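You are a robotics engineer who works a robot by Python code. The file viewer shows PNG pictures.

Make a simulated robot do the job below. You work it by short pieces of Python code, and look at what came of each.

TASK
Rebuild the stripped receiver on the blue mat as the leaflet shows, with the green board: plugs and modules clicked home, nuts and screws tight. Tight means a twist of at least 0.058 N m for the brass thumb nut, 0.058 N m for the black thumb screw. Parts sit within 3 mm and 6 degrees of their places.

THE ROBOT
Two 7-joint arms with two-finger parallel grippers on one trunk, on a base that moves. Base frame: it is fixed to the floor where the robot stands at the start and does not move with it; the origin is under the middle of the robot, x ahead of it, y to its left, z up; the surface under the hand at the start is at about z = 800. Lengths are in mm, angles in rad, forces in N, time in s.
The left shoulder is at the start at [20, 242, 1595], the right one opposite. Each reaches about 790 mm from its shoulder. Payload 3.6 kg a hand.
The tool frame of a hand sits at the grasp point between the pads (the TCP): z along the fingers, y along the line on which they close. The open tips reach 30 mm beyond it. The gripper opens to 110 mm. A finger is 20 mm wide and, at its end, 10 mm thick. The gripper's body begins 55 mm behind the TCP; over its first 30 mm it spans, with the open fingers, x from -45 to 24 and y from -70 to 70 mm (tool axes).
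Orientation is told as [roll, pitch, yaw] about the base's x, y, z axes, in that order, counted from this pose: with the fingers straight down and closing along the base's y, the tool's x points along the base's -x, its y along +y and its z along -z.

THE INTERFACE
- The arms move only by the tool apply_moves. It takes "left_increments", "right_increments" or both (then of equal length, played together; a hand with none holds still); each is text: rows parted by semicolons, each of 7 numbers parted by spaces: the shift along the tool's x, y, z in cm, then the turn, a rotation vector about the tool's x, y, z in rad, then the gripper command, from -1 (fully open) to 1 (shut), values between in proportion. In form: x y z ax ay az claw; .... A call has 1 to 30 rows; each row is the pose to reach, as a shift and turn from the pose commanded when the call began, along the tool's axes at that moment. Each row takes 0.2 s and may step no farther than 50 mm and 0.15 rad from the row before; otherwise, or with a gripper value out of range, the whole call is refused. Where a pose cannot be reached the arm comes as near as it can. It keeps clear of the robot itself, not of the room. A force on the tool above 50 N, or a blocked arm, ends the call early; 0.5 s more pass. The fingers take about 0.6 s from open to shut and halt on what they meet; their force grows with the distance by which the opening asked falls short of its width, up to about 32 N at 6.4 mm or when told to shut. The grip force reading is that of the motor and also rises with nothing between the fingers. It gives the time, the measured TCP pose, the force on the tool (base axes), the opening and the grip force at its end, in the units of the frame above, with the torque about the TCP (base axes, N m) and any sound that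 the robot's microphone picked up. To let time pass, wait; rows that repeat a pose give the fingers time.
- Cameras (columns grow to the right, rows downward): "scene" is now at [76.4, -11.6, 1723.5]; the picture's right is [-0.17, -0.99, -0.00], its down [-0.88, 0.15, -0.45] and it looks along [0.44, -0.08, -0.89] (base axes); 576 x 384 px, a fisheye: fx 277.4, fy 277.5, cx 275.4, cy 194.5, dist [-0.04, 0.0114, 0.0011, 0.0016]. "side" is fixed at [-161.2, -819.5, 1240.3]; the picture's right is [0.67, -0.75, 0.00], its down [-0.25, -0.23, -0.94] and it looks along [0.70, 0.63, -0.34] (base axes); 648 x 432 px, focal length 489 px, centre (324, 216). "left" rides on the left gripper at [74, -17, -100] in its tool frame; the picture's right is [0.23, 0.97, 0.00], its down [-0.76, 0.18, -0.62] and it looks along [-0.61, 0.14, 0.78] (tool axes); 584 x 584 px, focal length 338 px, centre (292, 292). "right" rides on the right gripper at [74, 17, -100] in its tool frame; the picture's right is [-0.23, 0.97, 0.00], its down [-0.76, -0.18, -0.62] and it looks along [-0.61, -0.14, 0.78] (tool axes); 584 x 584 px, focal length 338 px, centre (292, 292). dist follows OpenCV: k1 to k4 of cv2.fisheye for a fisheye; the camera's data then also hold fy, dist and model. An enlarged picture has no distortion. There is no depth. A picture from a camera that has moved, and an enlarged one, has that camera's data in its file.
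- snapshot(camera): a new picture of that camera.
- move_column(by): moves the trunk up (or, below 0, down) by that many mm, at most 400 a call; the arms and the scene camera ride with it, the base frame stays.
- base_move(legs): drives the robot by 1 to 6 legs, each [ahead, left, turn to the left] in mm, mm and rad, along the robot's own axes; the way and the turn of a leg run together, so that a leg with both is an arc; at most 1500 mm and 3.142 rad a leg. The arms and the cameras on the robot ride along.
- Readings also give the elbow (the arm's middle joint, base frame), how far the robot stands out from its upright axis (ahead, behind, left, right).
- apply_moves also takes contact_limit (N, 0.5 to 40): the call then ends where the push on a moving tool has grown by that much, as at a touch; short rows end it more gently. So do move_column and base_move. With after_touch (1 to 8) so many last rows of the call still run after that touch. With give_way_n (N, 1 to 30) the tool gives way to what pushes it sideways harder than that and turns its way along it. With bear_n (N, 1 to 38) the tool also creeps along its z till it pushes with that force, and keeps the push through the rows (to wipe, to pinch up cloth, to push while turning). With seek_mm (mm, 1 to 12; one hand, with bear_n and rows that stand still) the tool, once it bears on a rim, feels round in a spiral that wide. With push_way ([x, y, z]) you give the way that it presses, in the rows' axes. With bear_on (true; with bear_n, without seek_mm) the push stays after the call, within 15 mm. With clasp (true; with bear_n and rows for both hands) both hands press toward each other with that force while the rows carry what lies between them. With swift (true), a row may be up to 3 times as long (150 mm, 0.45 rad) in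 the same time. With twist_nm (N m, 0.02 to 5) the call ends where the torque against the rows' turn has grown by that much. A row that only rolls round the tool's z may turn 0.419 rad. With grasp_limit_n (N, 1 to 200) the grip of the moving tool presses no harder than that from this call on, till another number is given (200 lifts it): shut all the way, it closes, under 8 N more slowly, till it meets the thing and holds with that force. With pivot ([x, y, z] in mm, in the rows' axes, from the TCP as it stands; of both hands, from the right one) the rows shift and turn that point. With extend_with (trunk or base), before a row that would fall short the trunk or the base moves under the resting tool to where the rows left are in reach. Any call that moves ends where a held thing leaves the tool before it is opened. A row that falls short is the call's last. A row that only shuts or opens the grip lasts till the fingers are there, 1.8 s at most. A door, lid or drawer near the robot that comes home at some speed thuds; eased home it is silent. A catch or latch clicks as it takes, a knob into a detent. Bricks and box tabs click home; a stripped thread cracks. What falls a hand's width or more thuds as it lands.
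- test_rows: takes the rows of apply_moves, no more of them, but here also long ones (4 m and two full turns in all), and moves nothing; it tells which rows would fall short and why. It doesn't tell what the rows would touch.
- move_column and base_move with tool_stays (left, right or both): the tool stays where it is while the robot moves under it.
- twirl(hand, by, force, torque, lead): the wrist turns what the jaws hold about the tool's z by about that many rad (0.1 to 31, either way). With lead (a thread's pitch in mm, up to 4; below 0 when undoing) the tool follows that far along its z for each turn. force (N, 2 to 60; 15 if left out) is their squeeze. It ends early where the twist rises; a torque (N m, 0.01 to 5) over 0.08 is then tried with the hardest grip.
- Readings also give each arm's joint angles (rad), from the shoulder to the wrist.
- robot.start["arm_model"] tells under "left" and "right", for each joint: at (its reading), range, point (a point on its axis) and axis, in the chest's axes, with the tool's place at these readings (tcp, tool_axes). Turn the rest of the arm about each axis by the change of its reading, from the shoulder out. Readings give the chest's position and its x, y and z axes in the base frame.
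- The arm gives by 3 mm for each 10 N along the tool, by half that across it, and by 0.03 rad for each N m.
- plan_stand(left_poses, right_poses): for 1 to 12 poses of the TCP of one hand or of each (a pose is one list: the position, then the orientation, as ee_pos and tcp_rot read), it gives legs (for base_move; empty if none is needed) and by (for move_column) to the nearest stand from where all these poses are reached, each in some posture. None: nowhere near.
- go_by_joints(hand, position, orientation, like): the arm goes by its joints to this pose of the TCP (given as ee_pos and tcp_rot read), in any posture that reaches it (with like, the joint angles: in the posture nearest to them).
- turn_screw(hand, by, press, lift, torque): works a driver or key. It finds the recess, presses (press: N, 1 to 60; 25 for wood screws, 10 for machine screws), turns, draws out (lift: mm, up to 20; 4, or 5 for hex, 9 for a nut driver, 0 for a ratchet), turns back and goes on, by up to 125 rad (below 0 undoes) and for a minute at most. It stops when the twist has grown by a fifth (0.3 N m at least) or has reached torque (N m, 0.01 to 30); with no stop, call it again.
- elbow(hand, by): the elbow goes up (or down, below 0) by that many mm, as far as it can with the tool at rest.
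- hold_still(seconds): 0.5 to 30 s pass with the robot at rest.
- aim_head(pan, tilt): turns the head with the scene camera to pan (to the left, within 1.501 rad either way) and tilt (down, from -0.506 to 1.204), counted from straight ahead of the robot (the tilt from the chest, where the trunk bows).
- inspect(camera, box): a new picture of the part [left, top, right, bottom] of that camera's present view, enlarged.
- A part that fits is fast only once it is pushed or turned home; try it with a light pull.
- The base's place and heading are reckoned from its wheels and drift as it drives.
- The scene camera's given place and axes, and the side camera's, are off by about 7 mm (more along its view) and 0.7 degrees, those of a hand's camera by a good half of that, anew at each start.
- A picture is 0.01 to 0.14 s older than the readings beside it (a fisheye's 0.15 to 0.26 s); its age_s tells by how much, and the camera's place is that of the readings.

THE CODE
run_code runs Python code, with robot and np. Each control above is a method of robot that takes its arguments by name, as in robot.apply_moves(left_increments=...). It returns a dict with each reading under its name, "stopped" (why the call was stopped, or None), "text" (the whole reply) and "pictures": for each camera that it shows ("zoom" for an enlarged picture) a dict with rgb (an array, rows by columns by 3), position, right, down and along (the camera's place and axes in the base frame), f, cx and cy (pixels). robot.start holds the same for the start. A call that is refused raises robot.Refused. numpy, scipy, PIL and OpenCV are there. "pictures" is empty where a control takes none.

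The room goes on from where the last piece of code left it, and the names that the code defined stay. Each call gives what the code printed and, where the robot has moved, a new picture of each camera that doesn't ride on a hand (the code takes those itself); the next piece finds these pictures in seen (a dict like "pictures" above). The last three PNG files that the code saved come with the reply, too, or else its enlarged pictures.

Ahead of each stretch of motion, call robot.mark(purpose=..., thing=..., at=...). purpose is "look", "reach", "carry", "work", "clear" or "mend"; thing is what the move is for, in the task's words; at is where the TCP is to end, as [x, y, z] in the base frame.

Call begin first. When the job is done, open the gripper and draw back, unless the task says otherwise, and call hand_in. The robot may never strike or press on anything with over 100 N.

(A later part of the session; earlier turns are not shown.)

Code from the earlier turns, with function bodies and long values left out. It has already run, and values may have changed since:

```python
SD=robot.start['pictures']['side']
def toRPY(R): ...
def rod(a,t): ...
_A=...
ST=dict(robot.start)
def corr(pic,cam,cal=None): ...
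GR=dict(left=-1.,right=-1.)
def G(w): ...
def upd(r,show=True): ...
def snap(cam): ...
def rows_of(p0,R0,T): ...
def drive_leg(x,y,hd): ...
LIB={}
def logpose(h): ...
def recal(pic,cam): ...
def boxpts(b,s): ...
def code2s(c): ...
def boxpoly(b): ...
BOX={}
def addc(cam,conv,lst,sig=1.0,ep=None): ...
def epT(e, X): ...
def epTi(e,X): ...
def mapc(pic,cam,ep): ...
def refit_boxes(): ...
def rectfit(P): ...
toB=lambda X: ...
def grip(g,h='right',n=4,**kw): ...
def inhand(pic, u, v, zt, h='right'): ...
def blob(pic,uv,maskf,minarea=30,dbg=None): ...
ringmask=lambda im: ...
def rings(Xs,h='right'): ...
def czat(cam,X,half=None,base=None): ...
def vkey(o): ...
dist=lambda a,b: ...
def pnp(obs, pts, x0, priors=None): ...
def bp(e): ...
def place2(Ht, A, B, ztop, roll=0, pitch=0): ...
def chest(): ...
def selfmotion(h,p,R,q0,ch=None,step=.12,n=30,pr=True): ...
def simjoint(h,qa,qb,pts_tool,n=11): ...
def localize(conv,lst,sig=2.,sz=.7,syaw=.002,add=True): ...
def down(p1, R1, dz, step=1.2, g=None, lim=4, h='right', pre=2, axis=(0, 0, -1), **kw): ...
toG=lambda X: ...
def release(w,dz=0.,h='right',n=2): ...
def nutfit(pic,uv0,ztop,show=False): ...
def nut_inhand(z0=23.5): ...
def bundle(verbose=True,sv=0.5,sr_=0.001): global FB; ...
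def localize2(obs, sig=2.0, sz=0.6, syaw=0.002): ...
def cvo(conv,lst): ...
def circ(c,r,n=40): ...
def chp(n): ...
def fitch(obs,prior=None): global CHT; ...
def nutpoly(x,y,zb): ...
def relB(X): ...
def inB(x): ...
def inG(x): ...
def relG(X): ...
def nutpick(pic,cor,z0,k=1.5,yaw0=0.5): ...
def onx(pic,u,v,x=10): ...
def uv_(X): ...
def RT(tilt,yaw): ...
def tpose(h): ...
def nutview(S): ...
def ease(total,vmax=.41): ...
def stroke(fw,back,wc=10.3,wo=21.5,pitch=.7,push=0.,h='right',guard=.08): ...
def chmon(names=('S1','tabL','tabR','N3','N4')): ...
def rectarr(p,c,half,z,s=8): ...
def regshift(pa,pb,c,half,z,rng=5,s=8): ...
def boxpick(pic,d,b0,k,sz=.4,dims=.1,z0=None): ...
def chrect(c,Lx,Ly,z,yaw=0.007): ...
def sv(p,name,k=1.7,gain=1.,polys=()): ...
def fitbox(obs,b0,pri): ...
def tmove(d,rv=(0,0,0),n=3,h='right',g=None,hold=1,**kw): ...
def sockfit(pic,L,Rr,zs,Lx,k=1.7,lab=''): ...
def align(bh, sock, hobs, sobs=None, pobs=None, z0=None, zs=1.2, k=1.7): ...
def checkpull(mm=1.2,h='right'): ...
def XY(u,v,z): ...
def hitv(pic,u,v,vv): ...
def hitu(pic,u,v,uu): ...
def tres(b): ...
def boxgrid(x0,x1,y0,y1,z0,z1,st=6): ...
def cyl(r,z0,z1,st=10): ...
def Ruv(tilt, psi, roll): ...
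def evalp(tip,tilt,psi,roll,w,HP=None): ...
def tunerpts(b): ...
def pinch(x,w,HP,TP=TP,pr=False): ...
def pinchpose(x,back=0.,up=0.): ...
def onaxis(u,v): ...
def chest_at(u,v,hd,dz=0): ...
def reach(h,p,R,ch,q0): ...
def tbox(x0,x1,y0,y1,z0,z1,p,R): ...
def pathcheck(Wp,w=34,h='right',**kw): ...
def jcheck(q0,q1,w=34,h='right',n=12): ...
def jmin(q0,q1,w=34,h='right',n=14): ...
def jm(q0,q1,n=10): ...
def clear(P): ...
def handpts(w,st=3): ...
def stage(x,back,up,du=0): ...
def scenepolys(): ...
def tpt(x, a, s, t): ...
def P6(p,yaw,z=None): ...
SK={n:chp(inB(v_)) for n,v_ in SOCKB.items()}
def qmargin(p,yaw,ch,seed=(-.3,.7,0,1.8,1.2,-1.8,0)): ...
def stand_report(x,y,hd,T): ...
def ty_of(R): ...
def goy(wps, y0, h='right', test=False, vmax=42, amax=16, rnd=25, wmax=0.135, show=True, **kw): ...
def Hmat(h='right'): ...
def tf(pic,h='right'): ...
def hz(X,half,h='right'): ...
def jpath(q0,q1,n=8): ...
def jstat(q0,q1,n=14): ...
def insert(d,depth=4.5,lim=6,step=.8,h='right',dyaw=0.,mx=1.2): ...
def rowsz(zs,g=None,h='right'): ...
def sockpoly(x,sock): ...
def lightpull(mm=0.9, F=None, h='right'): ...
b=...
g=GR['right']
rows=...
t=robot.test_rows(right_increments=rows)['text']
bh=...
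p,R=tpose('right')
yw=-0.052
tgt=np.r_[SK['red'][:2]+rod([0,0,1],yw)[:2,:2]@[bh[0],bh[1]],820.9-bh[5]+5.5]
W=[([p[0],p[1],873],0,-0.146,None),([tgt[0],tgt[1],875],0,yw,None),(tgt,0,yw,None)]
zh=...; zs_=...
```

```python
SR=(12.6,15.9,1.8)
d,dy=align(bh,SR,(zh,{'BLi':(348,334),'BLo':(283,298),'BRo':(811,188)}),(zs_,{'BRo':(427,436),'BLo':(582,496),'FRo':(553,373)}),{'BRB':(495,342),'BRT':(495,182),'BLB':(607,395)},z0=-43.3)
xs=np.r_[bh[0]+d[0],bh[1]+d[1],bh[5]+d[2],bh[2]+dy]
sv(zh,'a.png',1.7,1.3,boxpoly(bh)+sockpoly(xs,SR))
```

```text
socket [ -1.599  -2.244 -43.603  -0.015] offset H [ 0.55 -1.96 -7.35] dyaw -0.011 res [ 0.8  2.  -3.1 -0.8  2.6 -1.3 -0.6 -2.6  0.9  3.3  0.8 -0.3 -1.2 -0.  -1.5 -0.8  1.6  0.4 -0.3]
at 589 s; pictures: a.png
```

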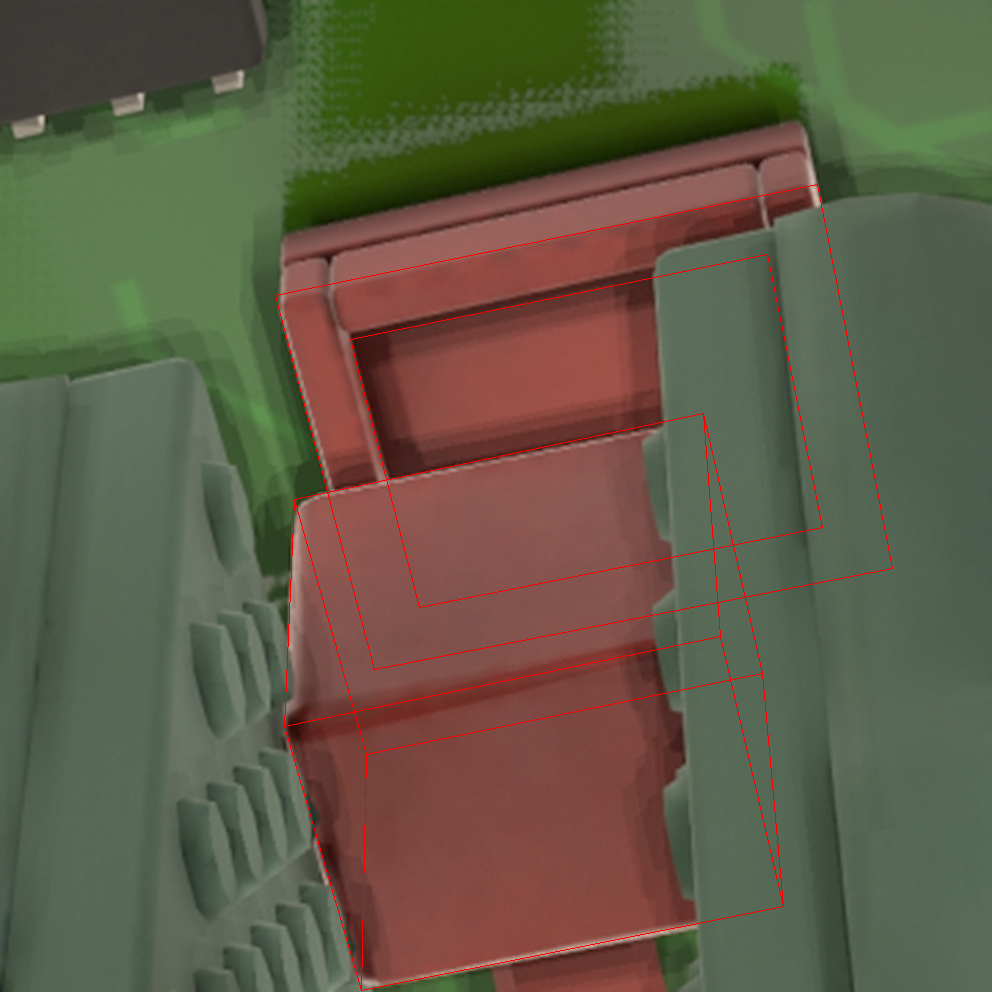

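```python
r=tmove([0.55,1.96,5.2],rv=(0,0,0.008),n=3)
zh=hz([0,0,-38],30); sv(zh,'a.png',1.7,1.3)
zs_=czat('side',SK['red']+[0,0,5],20,base=SD); sv(zs_,'b.png',1.7,1.3)
```

```text
t 590.1 stop=None
 r p[458.6, -270.3, 858.7] r[0.005, 0.0, -0.058] F[0.3, 0.4, 1.0] T[-0.01, -0.02, 0.02] w11.0 g32.0 q[-0.25  0.12 -0.24  2.18  0.91 -2.33  1.45]
right joints allow a turn about the tool's z of: [0.524, -5.061]
at 590 s; pictures: scene, side, a.png, b.png
```

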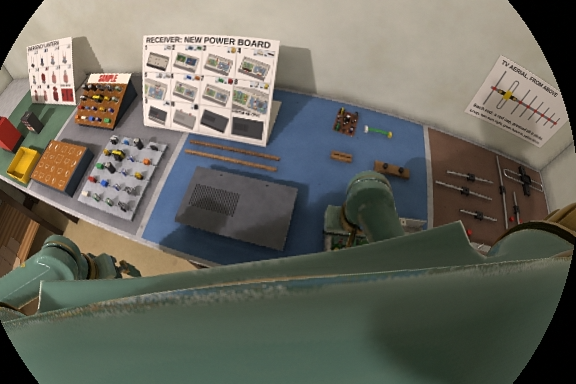

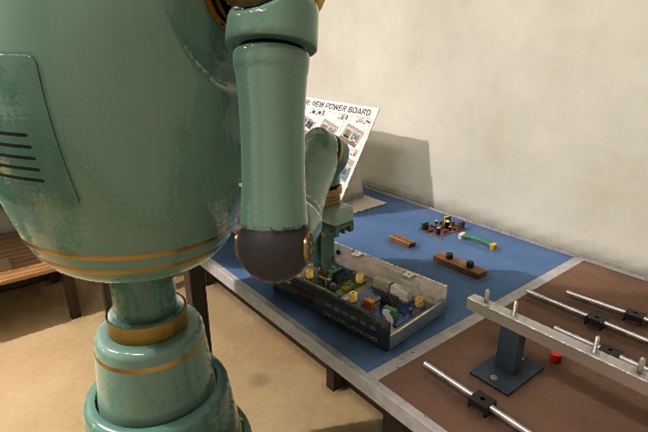

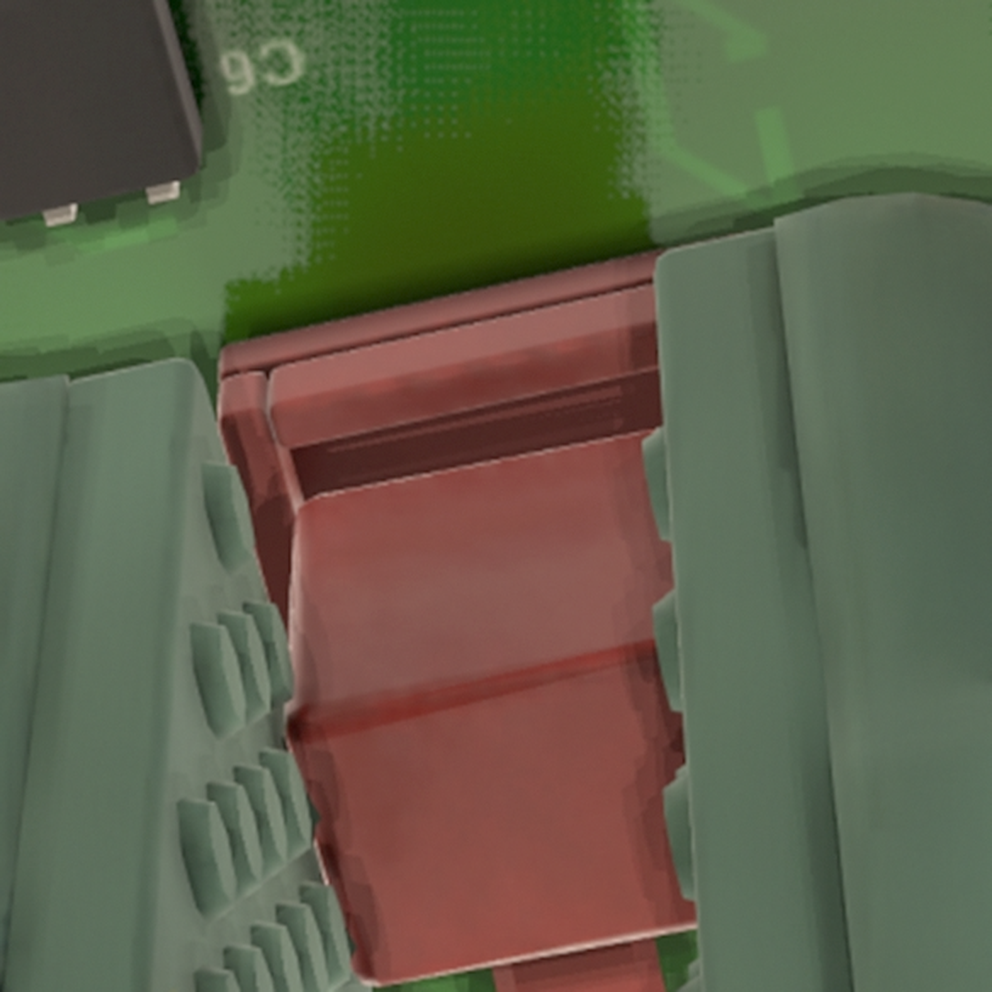

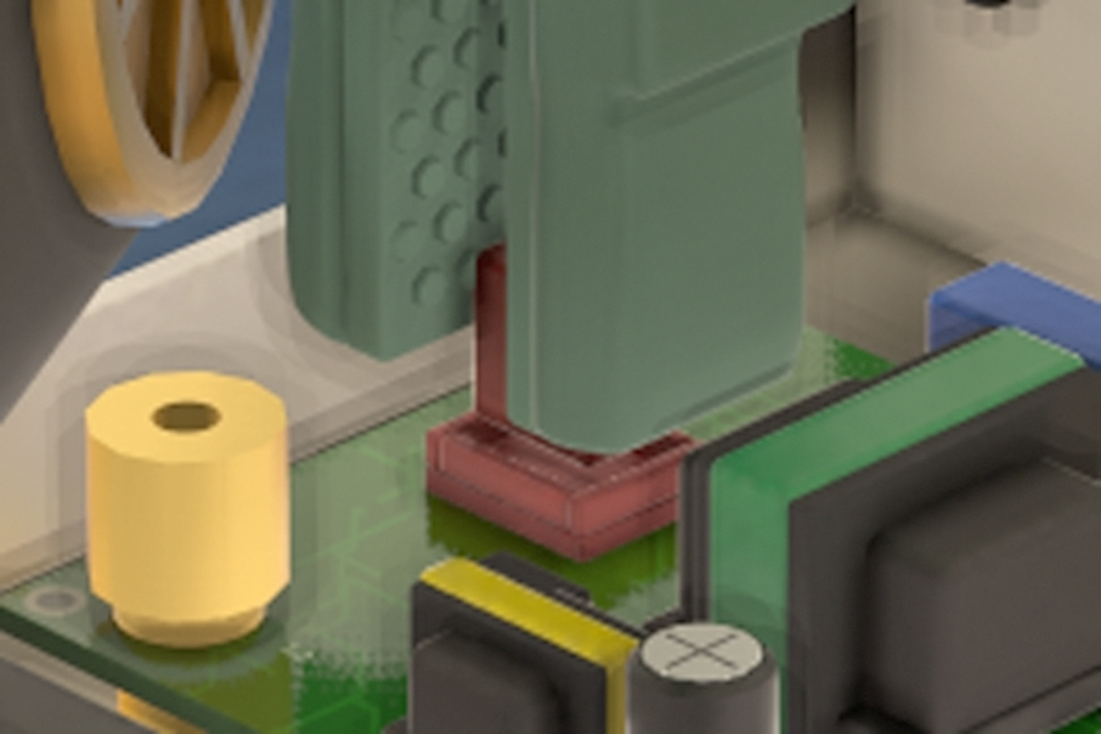

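```python
d,dy=align(bh,SR,(zh,{'BLi':(288,450),'BLo':(219,413)}),(zs_,{'BRo':(427,436),'BLo':(582,496)}),{'BRB':(476,413),'BRT':(476,255),'BLB':(590,467)},z0=-38.3)
```

```text
socket [ -1.622  -0.675 -37.459  -0.006] offset H [ 0.52 -0.39 -1.21] dyaw -0.002 res [ 1.8  1.3 -1.7 -1.1 -1.2 -2.6  0.9  3.  -0.4  0.2 -0.7 -1.   1.4  0.4  0.7]
at 590 s; pictures: none, as the robot has not moved
```

```python
robot.mark(purpose='work',thing='red plug',at=[458.5,-270,854])
r=insert(np.array([0.3,-0.3,-1.8]),lim=10)
if 'snap' in r['text']: r=lightpull(0.9)
zs_=czat('side',SK['red']+[0,0,5],20,base=SD); sv(zs_,'b.png',1.7,1.3)
```

```text
t 593.0 stop=stopped in row 12 (right hand): the force on the tool changed by as much as was asked; the commanded pose now lies on the row's line, as far along as the tool got
 r p[458.6, -269.3, 854.7] r[0.004, 0.0, -0.059] F[0.3, -0.7, 2.1] T[-0.02, 0.02, -0.02] w11.0 g31.8 q[-0.25  0.13 -0.24  2.16  0.9  -2.31  1.44]
right joints allow a turn about the tool's z of: [0.524, -5.061] | heard: snap | stopped in row 12 (right hand): the force on the tool changed by as much as was asked; the commanded pose now lies on the row's line, as far along as the tool got
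  moved [-0.75  0.82 -4.42]
t 594.0 stop=None
 r p[458.6, -269.3, 854.7] r[0.005, 0.0, -0.059] F[-0.6, 0.5, -2.7] T[0.02, 0.0, -0.03] w11.0 g32.5 q[-0.25  0.13 -0.24  2.17  0.9  -2.31  1.44]
right joints allow a turn about the tool's z of: [0.524, -5.061]
  mean force [-0.64, 1.27, -2.58]
at 594 s; pictures: scene, side, b.png
```

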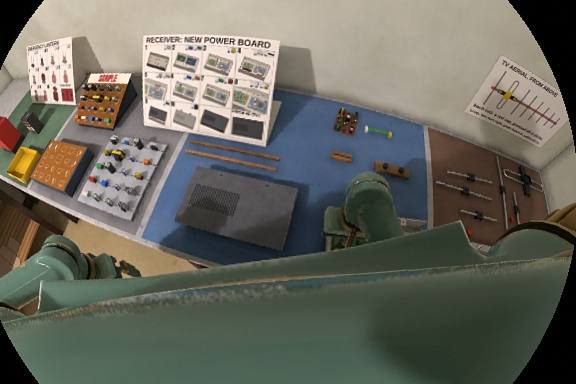

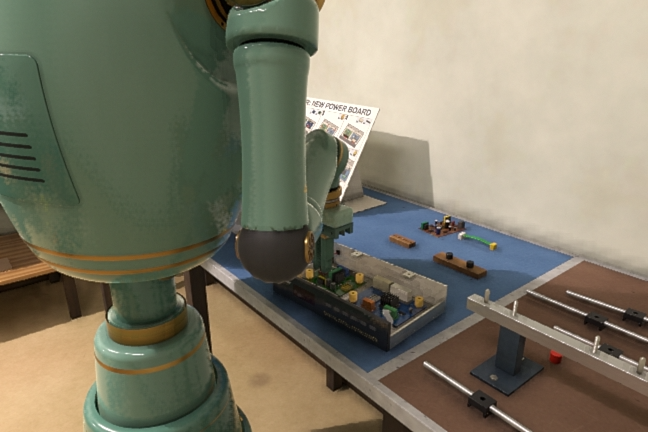

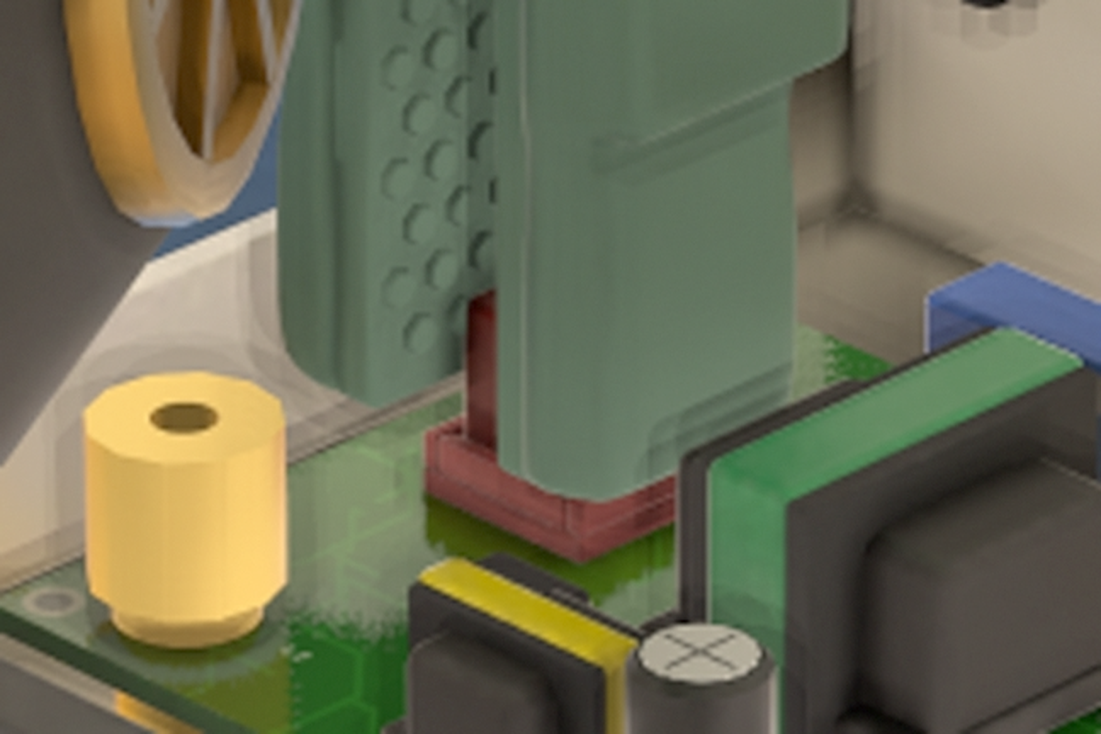

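```python
robot.mark(purpose='clear',thing='red plug',at=[458.6,-269.3,890])
r=robot.apply_moves(right_increments=rowsz([0.6],g=GR['right'])+'; '+rowsz([0.6,0.6],g=G(15.5))); GR['right']=G(15.5); upd(r)
print({k:np.round(v,1) for k,v in BOX.items()}); print({k:np.round(v,1) for k,v in SK.items()})
zc=czat('scene',[818,-416,806],60); sv(zc,'a.png',1.7,1.3)
zd=czat('side',[818,-416,806],50,base=SD); sv(zd,'b.png',1.7,1.3)
sv(LIB['r30_yel'],'c.png',1.7,1.3)
```

```text
t 594.9 stop=None
 r p[458.3, -271.1, 854.4] r[0.005, 0.0, -0.059] F[-0.9, 0.0, 0.3] T[-0.02, -0.04, 0.0] w16.0 g0.0 q[-0.25  0.13 -0.24  2.16  0.9  -2.31  1.44]
right joints allow a turn about the tool's z of: [0.524, -5.061]
{'block': array([ 840. , -531.6,   -0.5,   11.2,   35. ,  802.8,  822.1]), 'orange': array([ 874.2, -452.3,   -0.5,    8.3,   19.4,  800.9,  813. ]), 'white': array([ 823.7, -376.8,   -0.1,   17.3,    8.7,  800.8,  812.9]), 'yellow': array([ 812.8, -455.8,   -0.1,   14.1,    8.2,  801.2,  813. ]), 'beige': array([ 820.5, -156.9,   -0.2,   25.8,   49.2,  800.9,  814. ]), 'sink': array([ 689.2, -164.4,   -0.4,   21.8,   21.7,  801. ,  818.3]), 'rplug': array([ 475.9, -197.4,   -0. ,    8.3,   12.1,  801. ,  813.4]), 'gplug': array([ 417. , -509.5,   -0. ,    7.4,   21.6,  801.1,  813.4]), 'fuse': array([455.3, 149.2,  -0. ,  23.2,   7.4, 801.1, 813.3]), 'tuner': array([982.1,  20.1,   0. ,  13.6,  35.4, 800.8, 820.1])}
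{'orange': array([ 419.1, -410.6,  820.9]), 'green': array([ 422.5, -451. ,  820.9]), 'sink': array([ 445.2, -433.6,  820.9]), 'white': array([ 445.1, -401.3,  820.9]), 'tuner': array([ 478.8, -433.8,  820.9]), 'red': array([ 461.8, -272.9,  820.9]), 'yellow': array([ 446.1, -342.3,  820.9]), 'fuse': array([ 483.3, -301.5,  820.9])}
at 595 s; pictures: scene, side, a.png, b.png, c.png
```

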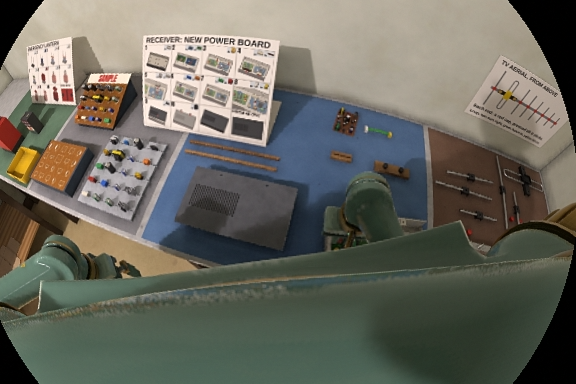

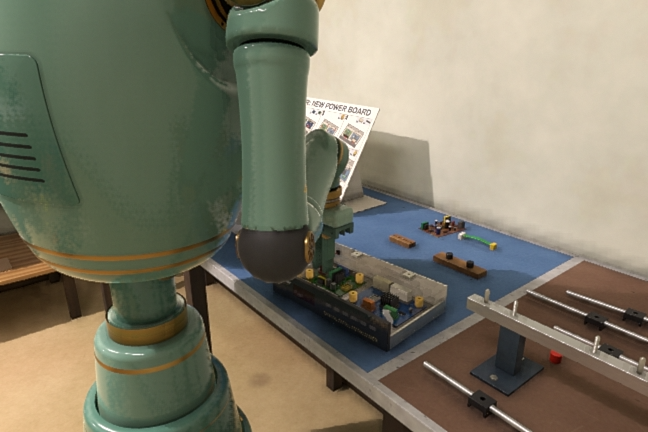

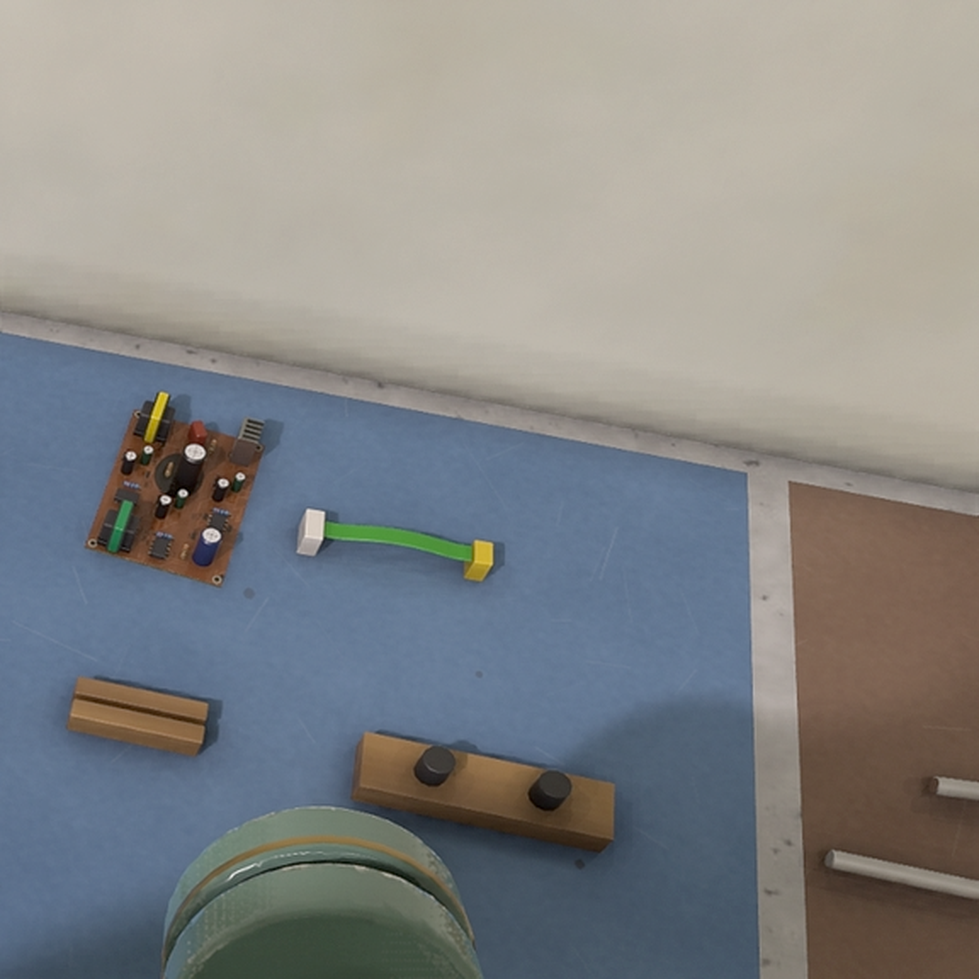

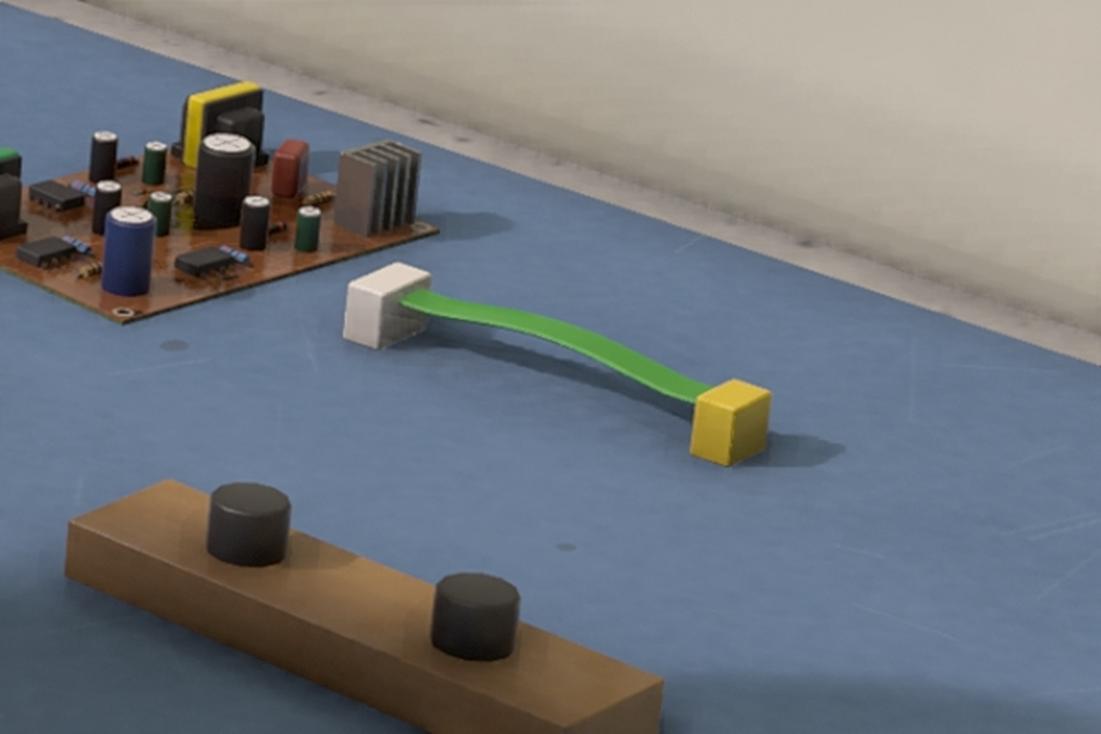

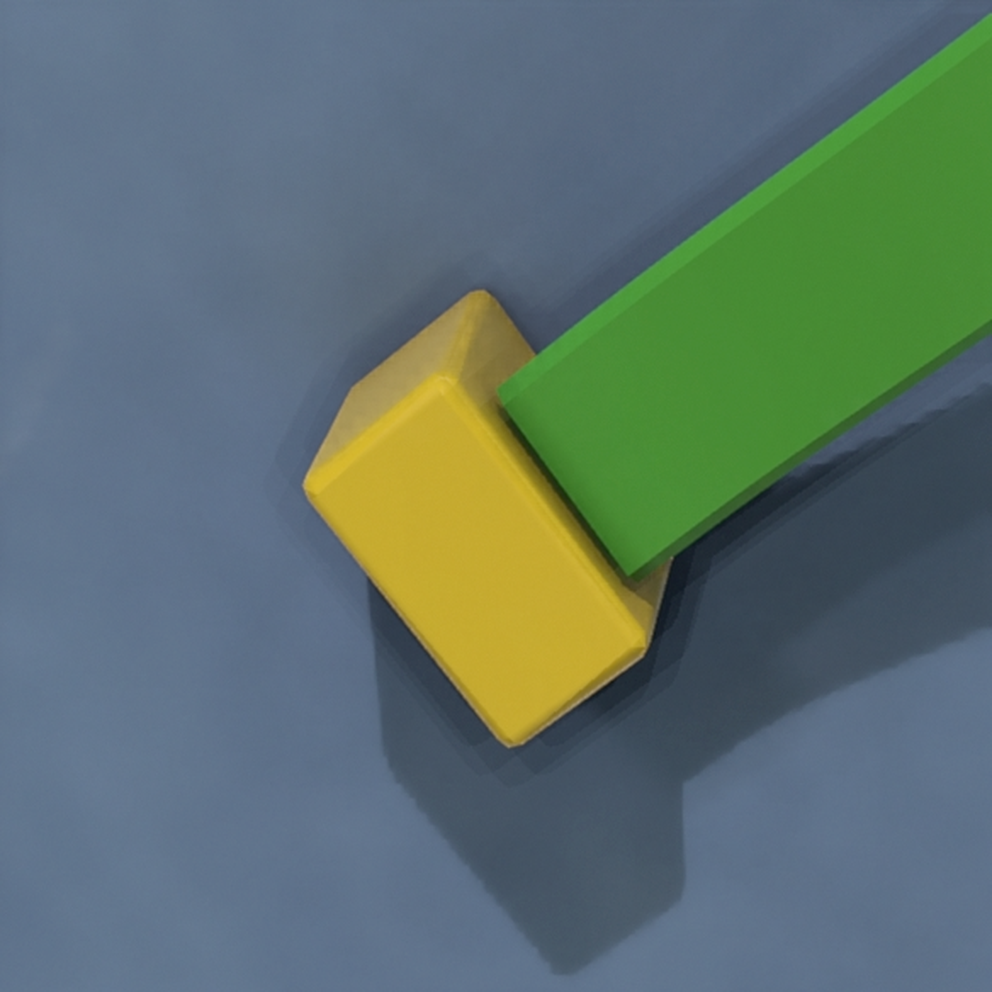

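```python
PC=np.array([818.2,-416.3,833.5])
c,A=chest(); q0=np.array(ST['right_joint angles'])
print(_A['right'][5])
for t in (0,.1,.2,.3,.4):
    R=RT(t,-0.137); tip=PC-[0,0,30]; p=tip-R[:,2]*30
    q,e,m,pts=reach('right',p,R,(c,A),q0); print(t,p.round(1),'d',np.linalg.norm(pts[5]-pts[1]).round(0),'e',round(e,1),'m',round(m,2),q.round(2))
for t in (0,.2):
    R=RT(t,-0.137); p=PC-[0,0,30]-R[:,2]*30
    print(robot.plan_stand(right_poses=[list(p)+list(toRPY(R)),[445,-433,870,0,0,3.09]]) )
```

```text
[[-1.152  2.967]
 [-0.401  2.566]
 [-2.566  2.566]
 [ 0.035  2.513]
 [-2.862  2.862]
 [-2.862  2.862]
 [-3.002  3.002]]
0 [ 818.2 -416.3  833.5] d 602.0 e 20.0 m 0.08 [ 1.08  0.31  0.08  0.11  0.47 -1.35  0.43]
0.1 [ 815.2 -415.9  833.4] d 598.0 e 0.0 m 0.41 [ 0.9   0.26  0.22  0.44  0.41 -1.43  0.46]
0.2 [ 812.3 -415.5  832.9] d 581.0 e 0.0 m 0.65 [ 0.73  0.25  0.17  0.74  0.5  -1.47  0.52]
0.3 [ 809.4 -415.1  832.2] d 565.0 e 0.0 m 0.67 [ 0.62  0.27  0.11  0.91  0.53 -1.42  0.56]
0.4 [ 806.6 -414.7  831.1] d 552.0 e 0.0 m 0.69 [ 0.52  0.29  0.06  1.03  0.52 -1.33  0.59]
{'stopped': None, 'text': 'legs: [[75.0, 75.0, 0.0], [0.0, 0.0, 0.262]]\nby: -100.0', 'legs': [[75.0, 75.0, 0.0], [0.0, 0.0, 0.262]], 'by': -100.0, 'pictures': {}}
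{'stopped': None, 'text': 'legs: [[75.0, 75.0, 0.0], [0.0, 0.0, 0.262]]\nby: -100.0', 'legs': [[75.0, 75.0, 0.0], [0.0, 0.0, 0.262]], 'by': -100.0, 'pictures': {}}
at 595 s; pictures: scene, side
```

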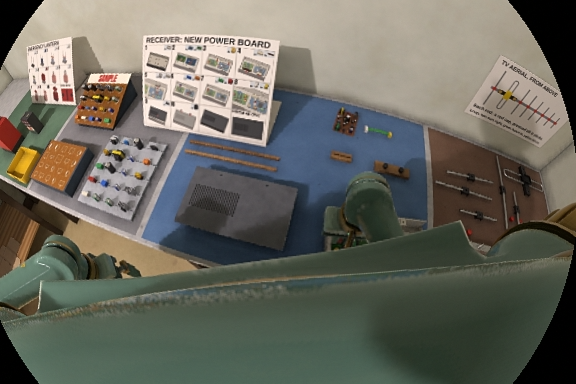

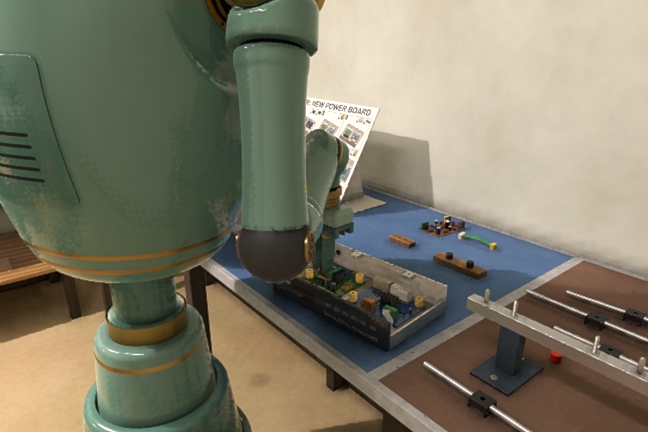

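```python
p,R=tpose('right'); t=0.16; Rp=RT(t,-0.137); hov=PC-[0,0,30]-Rp[:,2]*30+[0,0,24]
W=[([p[0],p[1],903],0,-0.058,None),([560,-315,905],0.05,-0.1,G(50)),(hov+[-25,5,32],t,-0.137,G(102)),(hov,t,-0.137,G(102))]
ok=goy(W,-0.058,test=True,rnd=18)
if ok:
    robot.mark(purpose='reach',thing='white and yellow plugs',at=list(hov))
    r=goy(W,-0.058,rnd=18); TILT=t
    zh=hz([0,0,-50],120); sv(zh,'a.png',1.7,1.3)
    zs_=czat('side',[450,-380,826],55,base=SD); sv(zs_,'b.png',1.7,1.3)
```

```text
13 rows: every row is in reach
t 598.0 stop=None
 r p[812.0, -417.8, 857.0] r[0.003, -0.16, -0.143] F[-0.8, 1.1, 0.4] T[-0.01, 0.0, -0.01] w101.5 g0.1 q[ 0.74  0.38 -0.11  0.81  0.8  -1.6   0.7 ]
right joints allow a turn about the tool's z of: [2.967, -3.84]
  cam-pose [ 812.82 -418.17  856.16] [ 0.16  -0.143] err [-0.65 -2.53 -0.96]
at 598 s; pictures: scene, side, a.png, b.png
```

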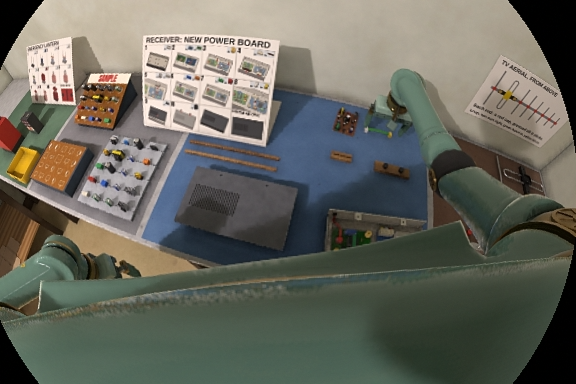

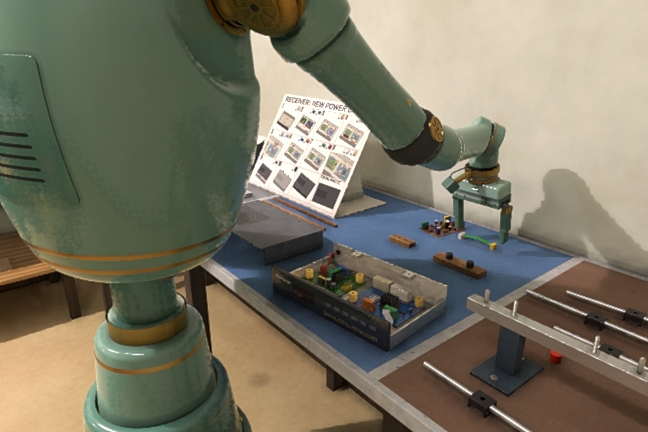

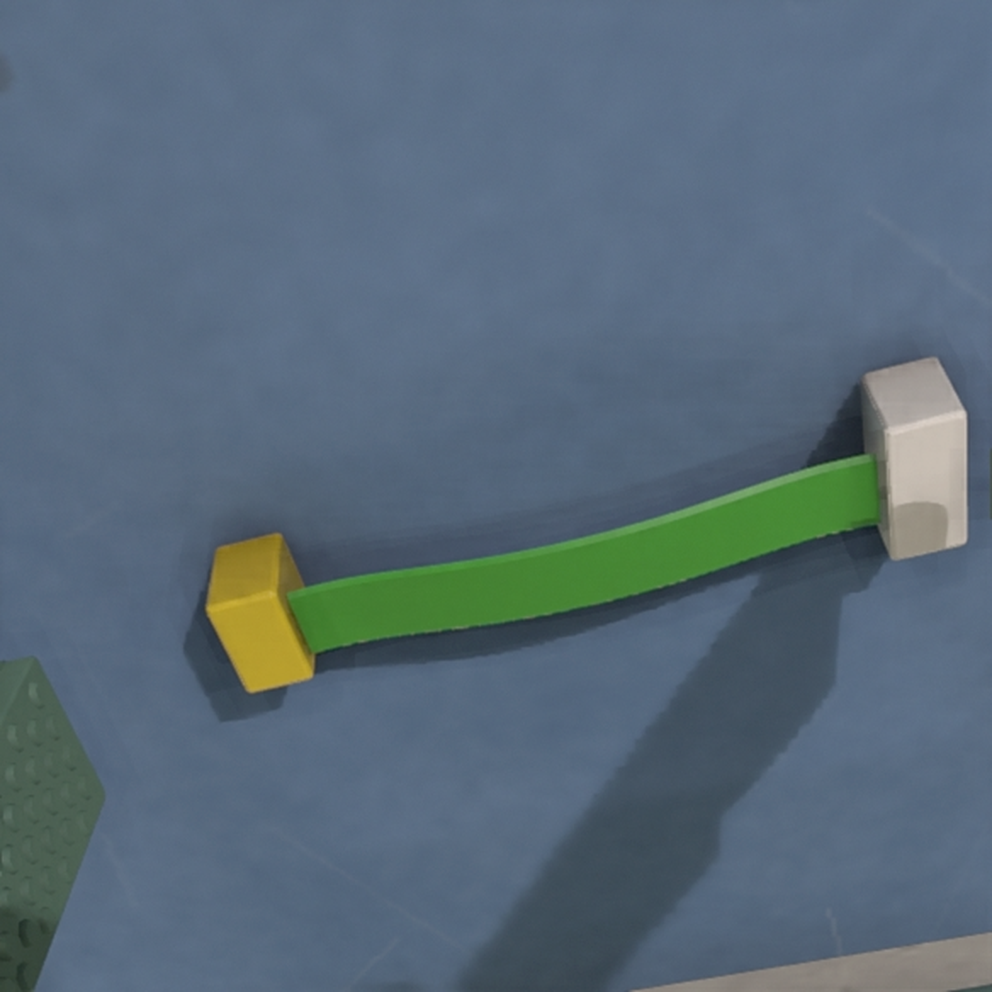

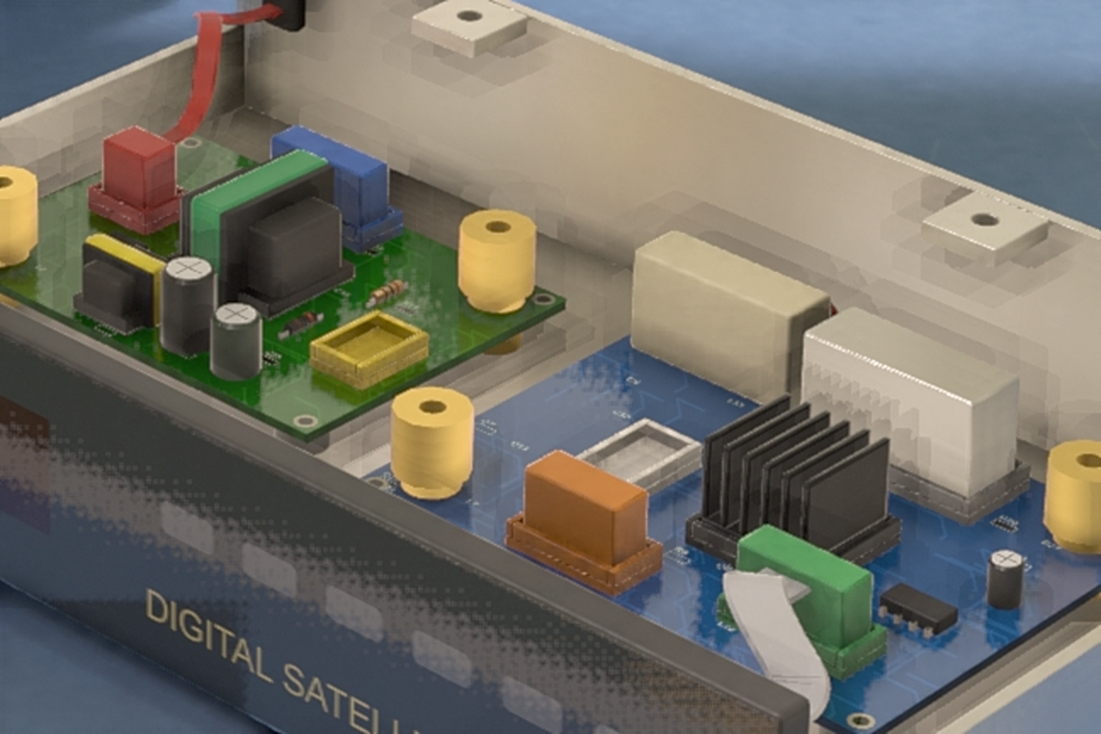

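```python
zt=800.8-856.6
by_=boxpick(zh,{'BLB':(216,547),'BRB':(279,531),'BLT':(206,604),'BRT':(272,588),'FLT':(248,694),'FRT':(315,678)},[0,35,0,14.1,8.2,zt,zt+12.1],1.7,sz=1.,dims=.2)
bw_=boxpick(zh,{'BLB':(862,375),'BRB':(936,356),'BLT':(887,429),'BRT':(967,411),'FLT':(893,560),'FRT':(968,543)},[0,-45,0,17.3,8.7,zt,zt+12.1],1.7,sz=1.,dims=.2)
print(np.linalg.norm(by_[:2]-bw_[:2]))
zs_=czat('side',[818,-416,815],55,base=SD); sv(zs_,'b.png',1.7,1.3)
sv(zh,'a.png',1.7,1.3,boxpoly(by_)+boxpoly(bw_))
```

```text
box [ -8.693  31.44    0.015  14.1     8.296 -55.808 -43.747] res [-0.1 -0.6  0.  -0.3 -0.1  0.4  0.   0.6  0.9 -0.4 -0.7  0.3  0.   0.5 -0.3 -0. ]
  box [ -7.111 -48.284   0.019  17.365   8.612 -55.694 -43.582] res [-0.  -0.1  0.9 -0.1 -0.5  0.6 -0.2  0.1 -0.  -0.3 -0.2 -0.3  0.3 -0.4  0.1  0.1]
79.73938010116952
at 598 s; pictures: b.png, a.png
```

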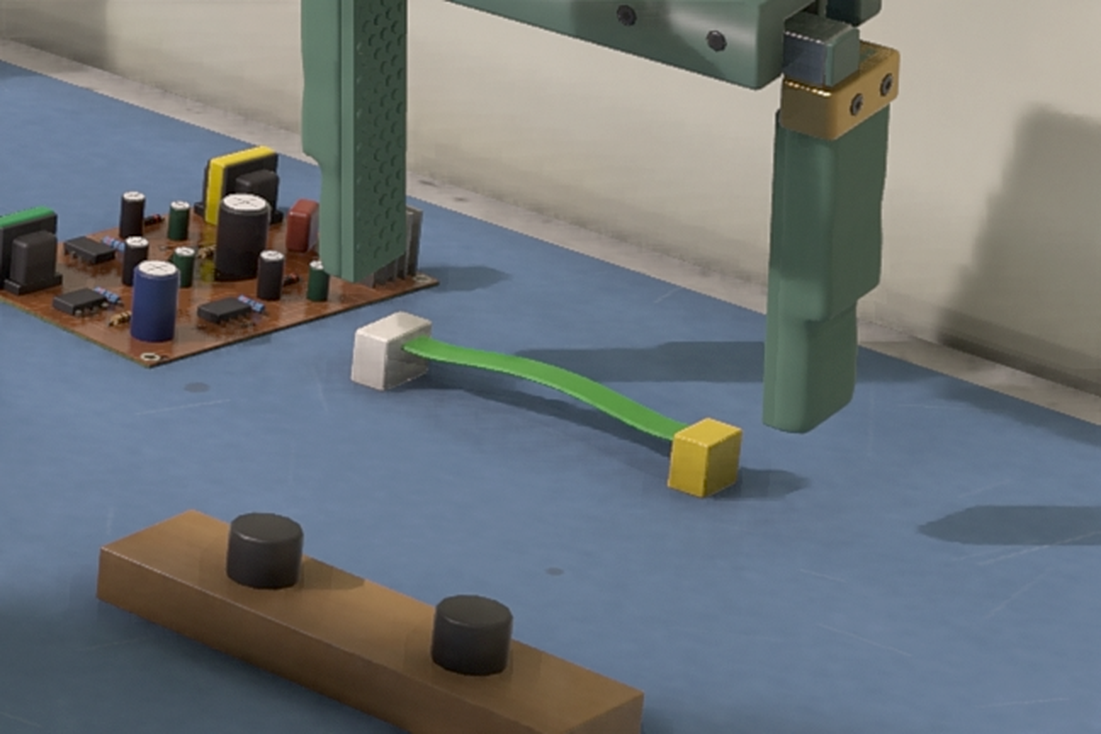

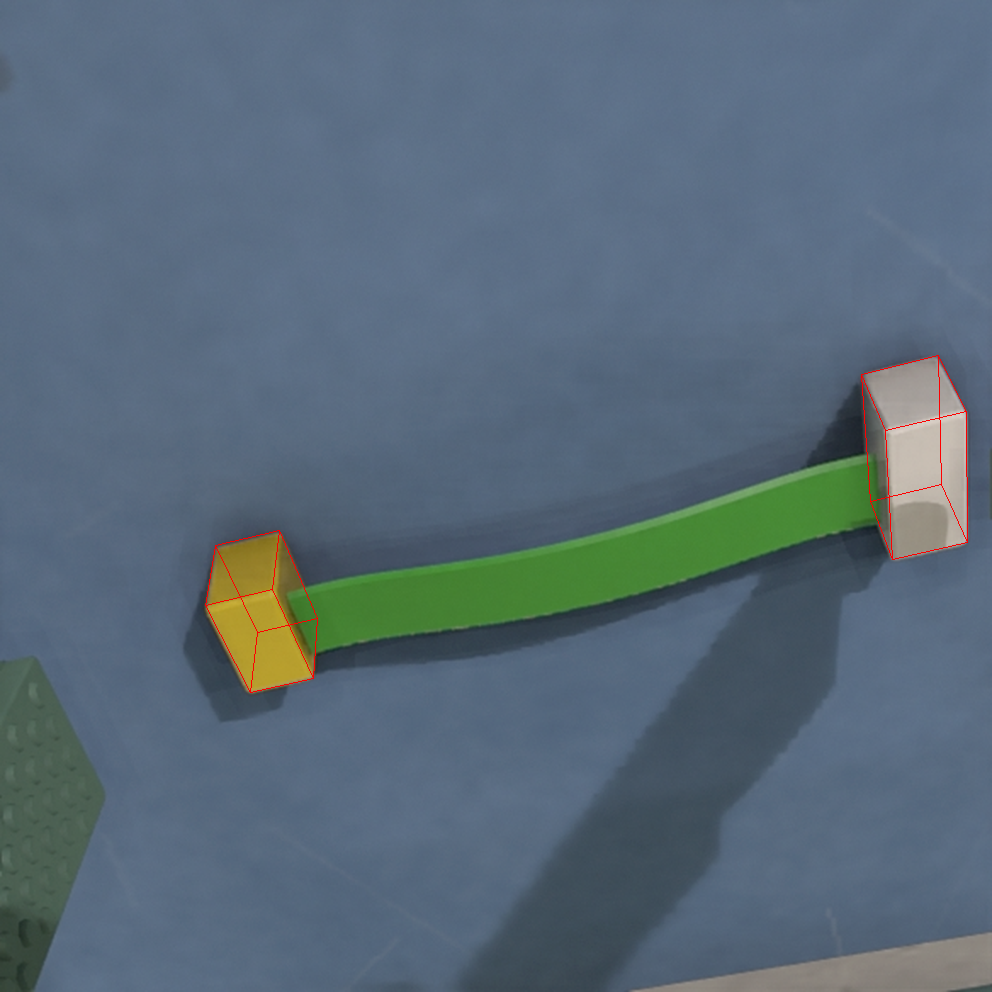

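```python
M=rod([0,1,0],TILT); g=GR['right']
rows='; '.join(' '.join('%.4f'%x for x in np.r_[M@[-.35*a,.85*a,z/10],M@[0,0,-.019*a],g]) for a,z in((.5,2),(1,7),(1,14),(1,20),(1,22.7),(1,22.7)))
robot.mark(purpose='reach',thing='white and yellow plugs',at=[817,-410,834])
r=robot.apply_moves(right_increments=rows); upd(r)
zh=hz([-4,0,-28],130); sv(zh,'a.png',1.7,1.3)
zs_=czat('side',[818,-416,810],50,base=SD); sv(zs_,'b.png',1.7,1.3)
```

```text
t 599.2 stop=None
 r p[815.6, -409.0, 835.0] r[-0.004, -0.158, -0.121] F[0.0, 0.1, -0.5] T[0.01, 0.03, -0.02] w101.5 g0.2 q[ 0.79  0.35 -0.15  0.65  0.75 -1.46  0.61]
right joints allow a turn about the tool's z of: [2.618, -3.665]
at 599 s; pictures: scene, side, a.png, b.png
```

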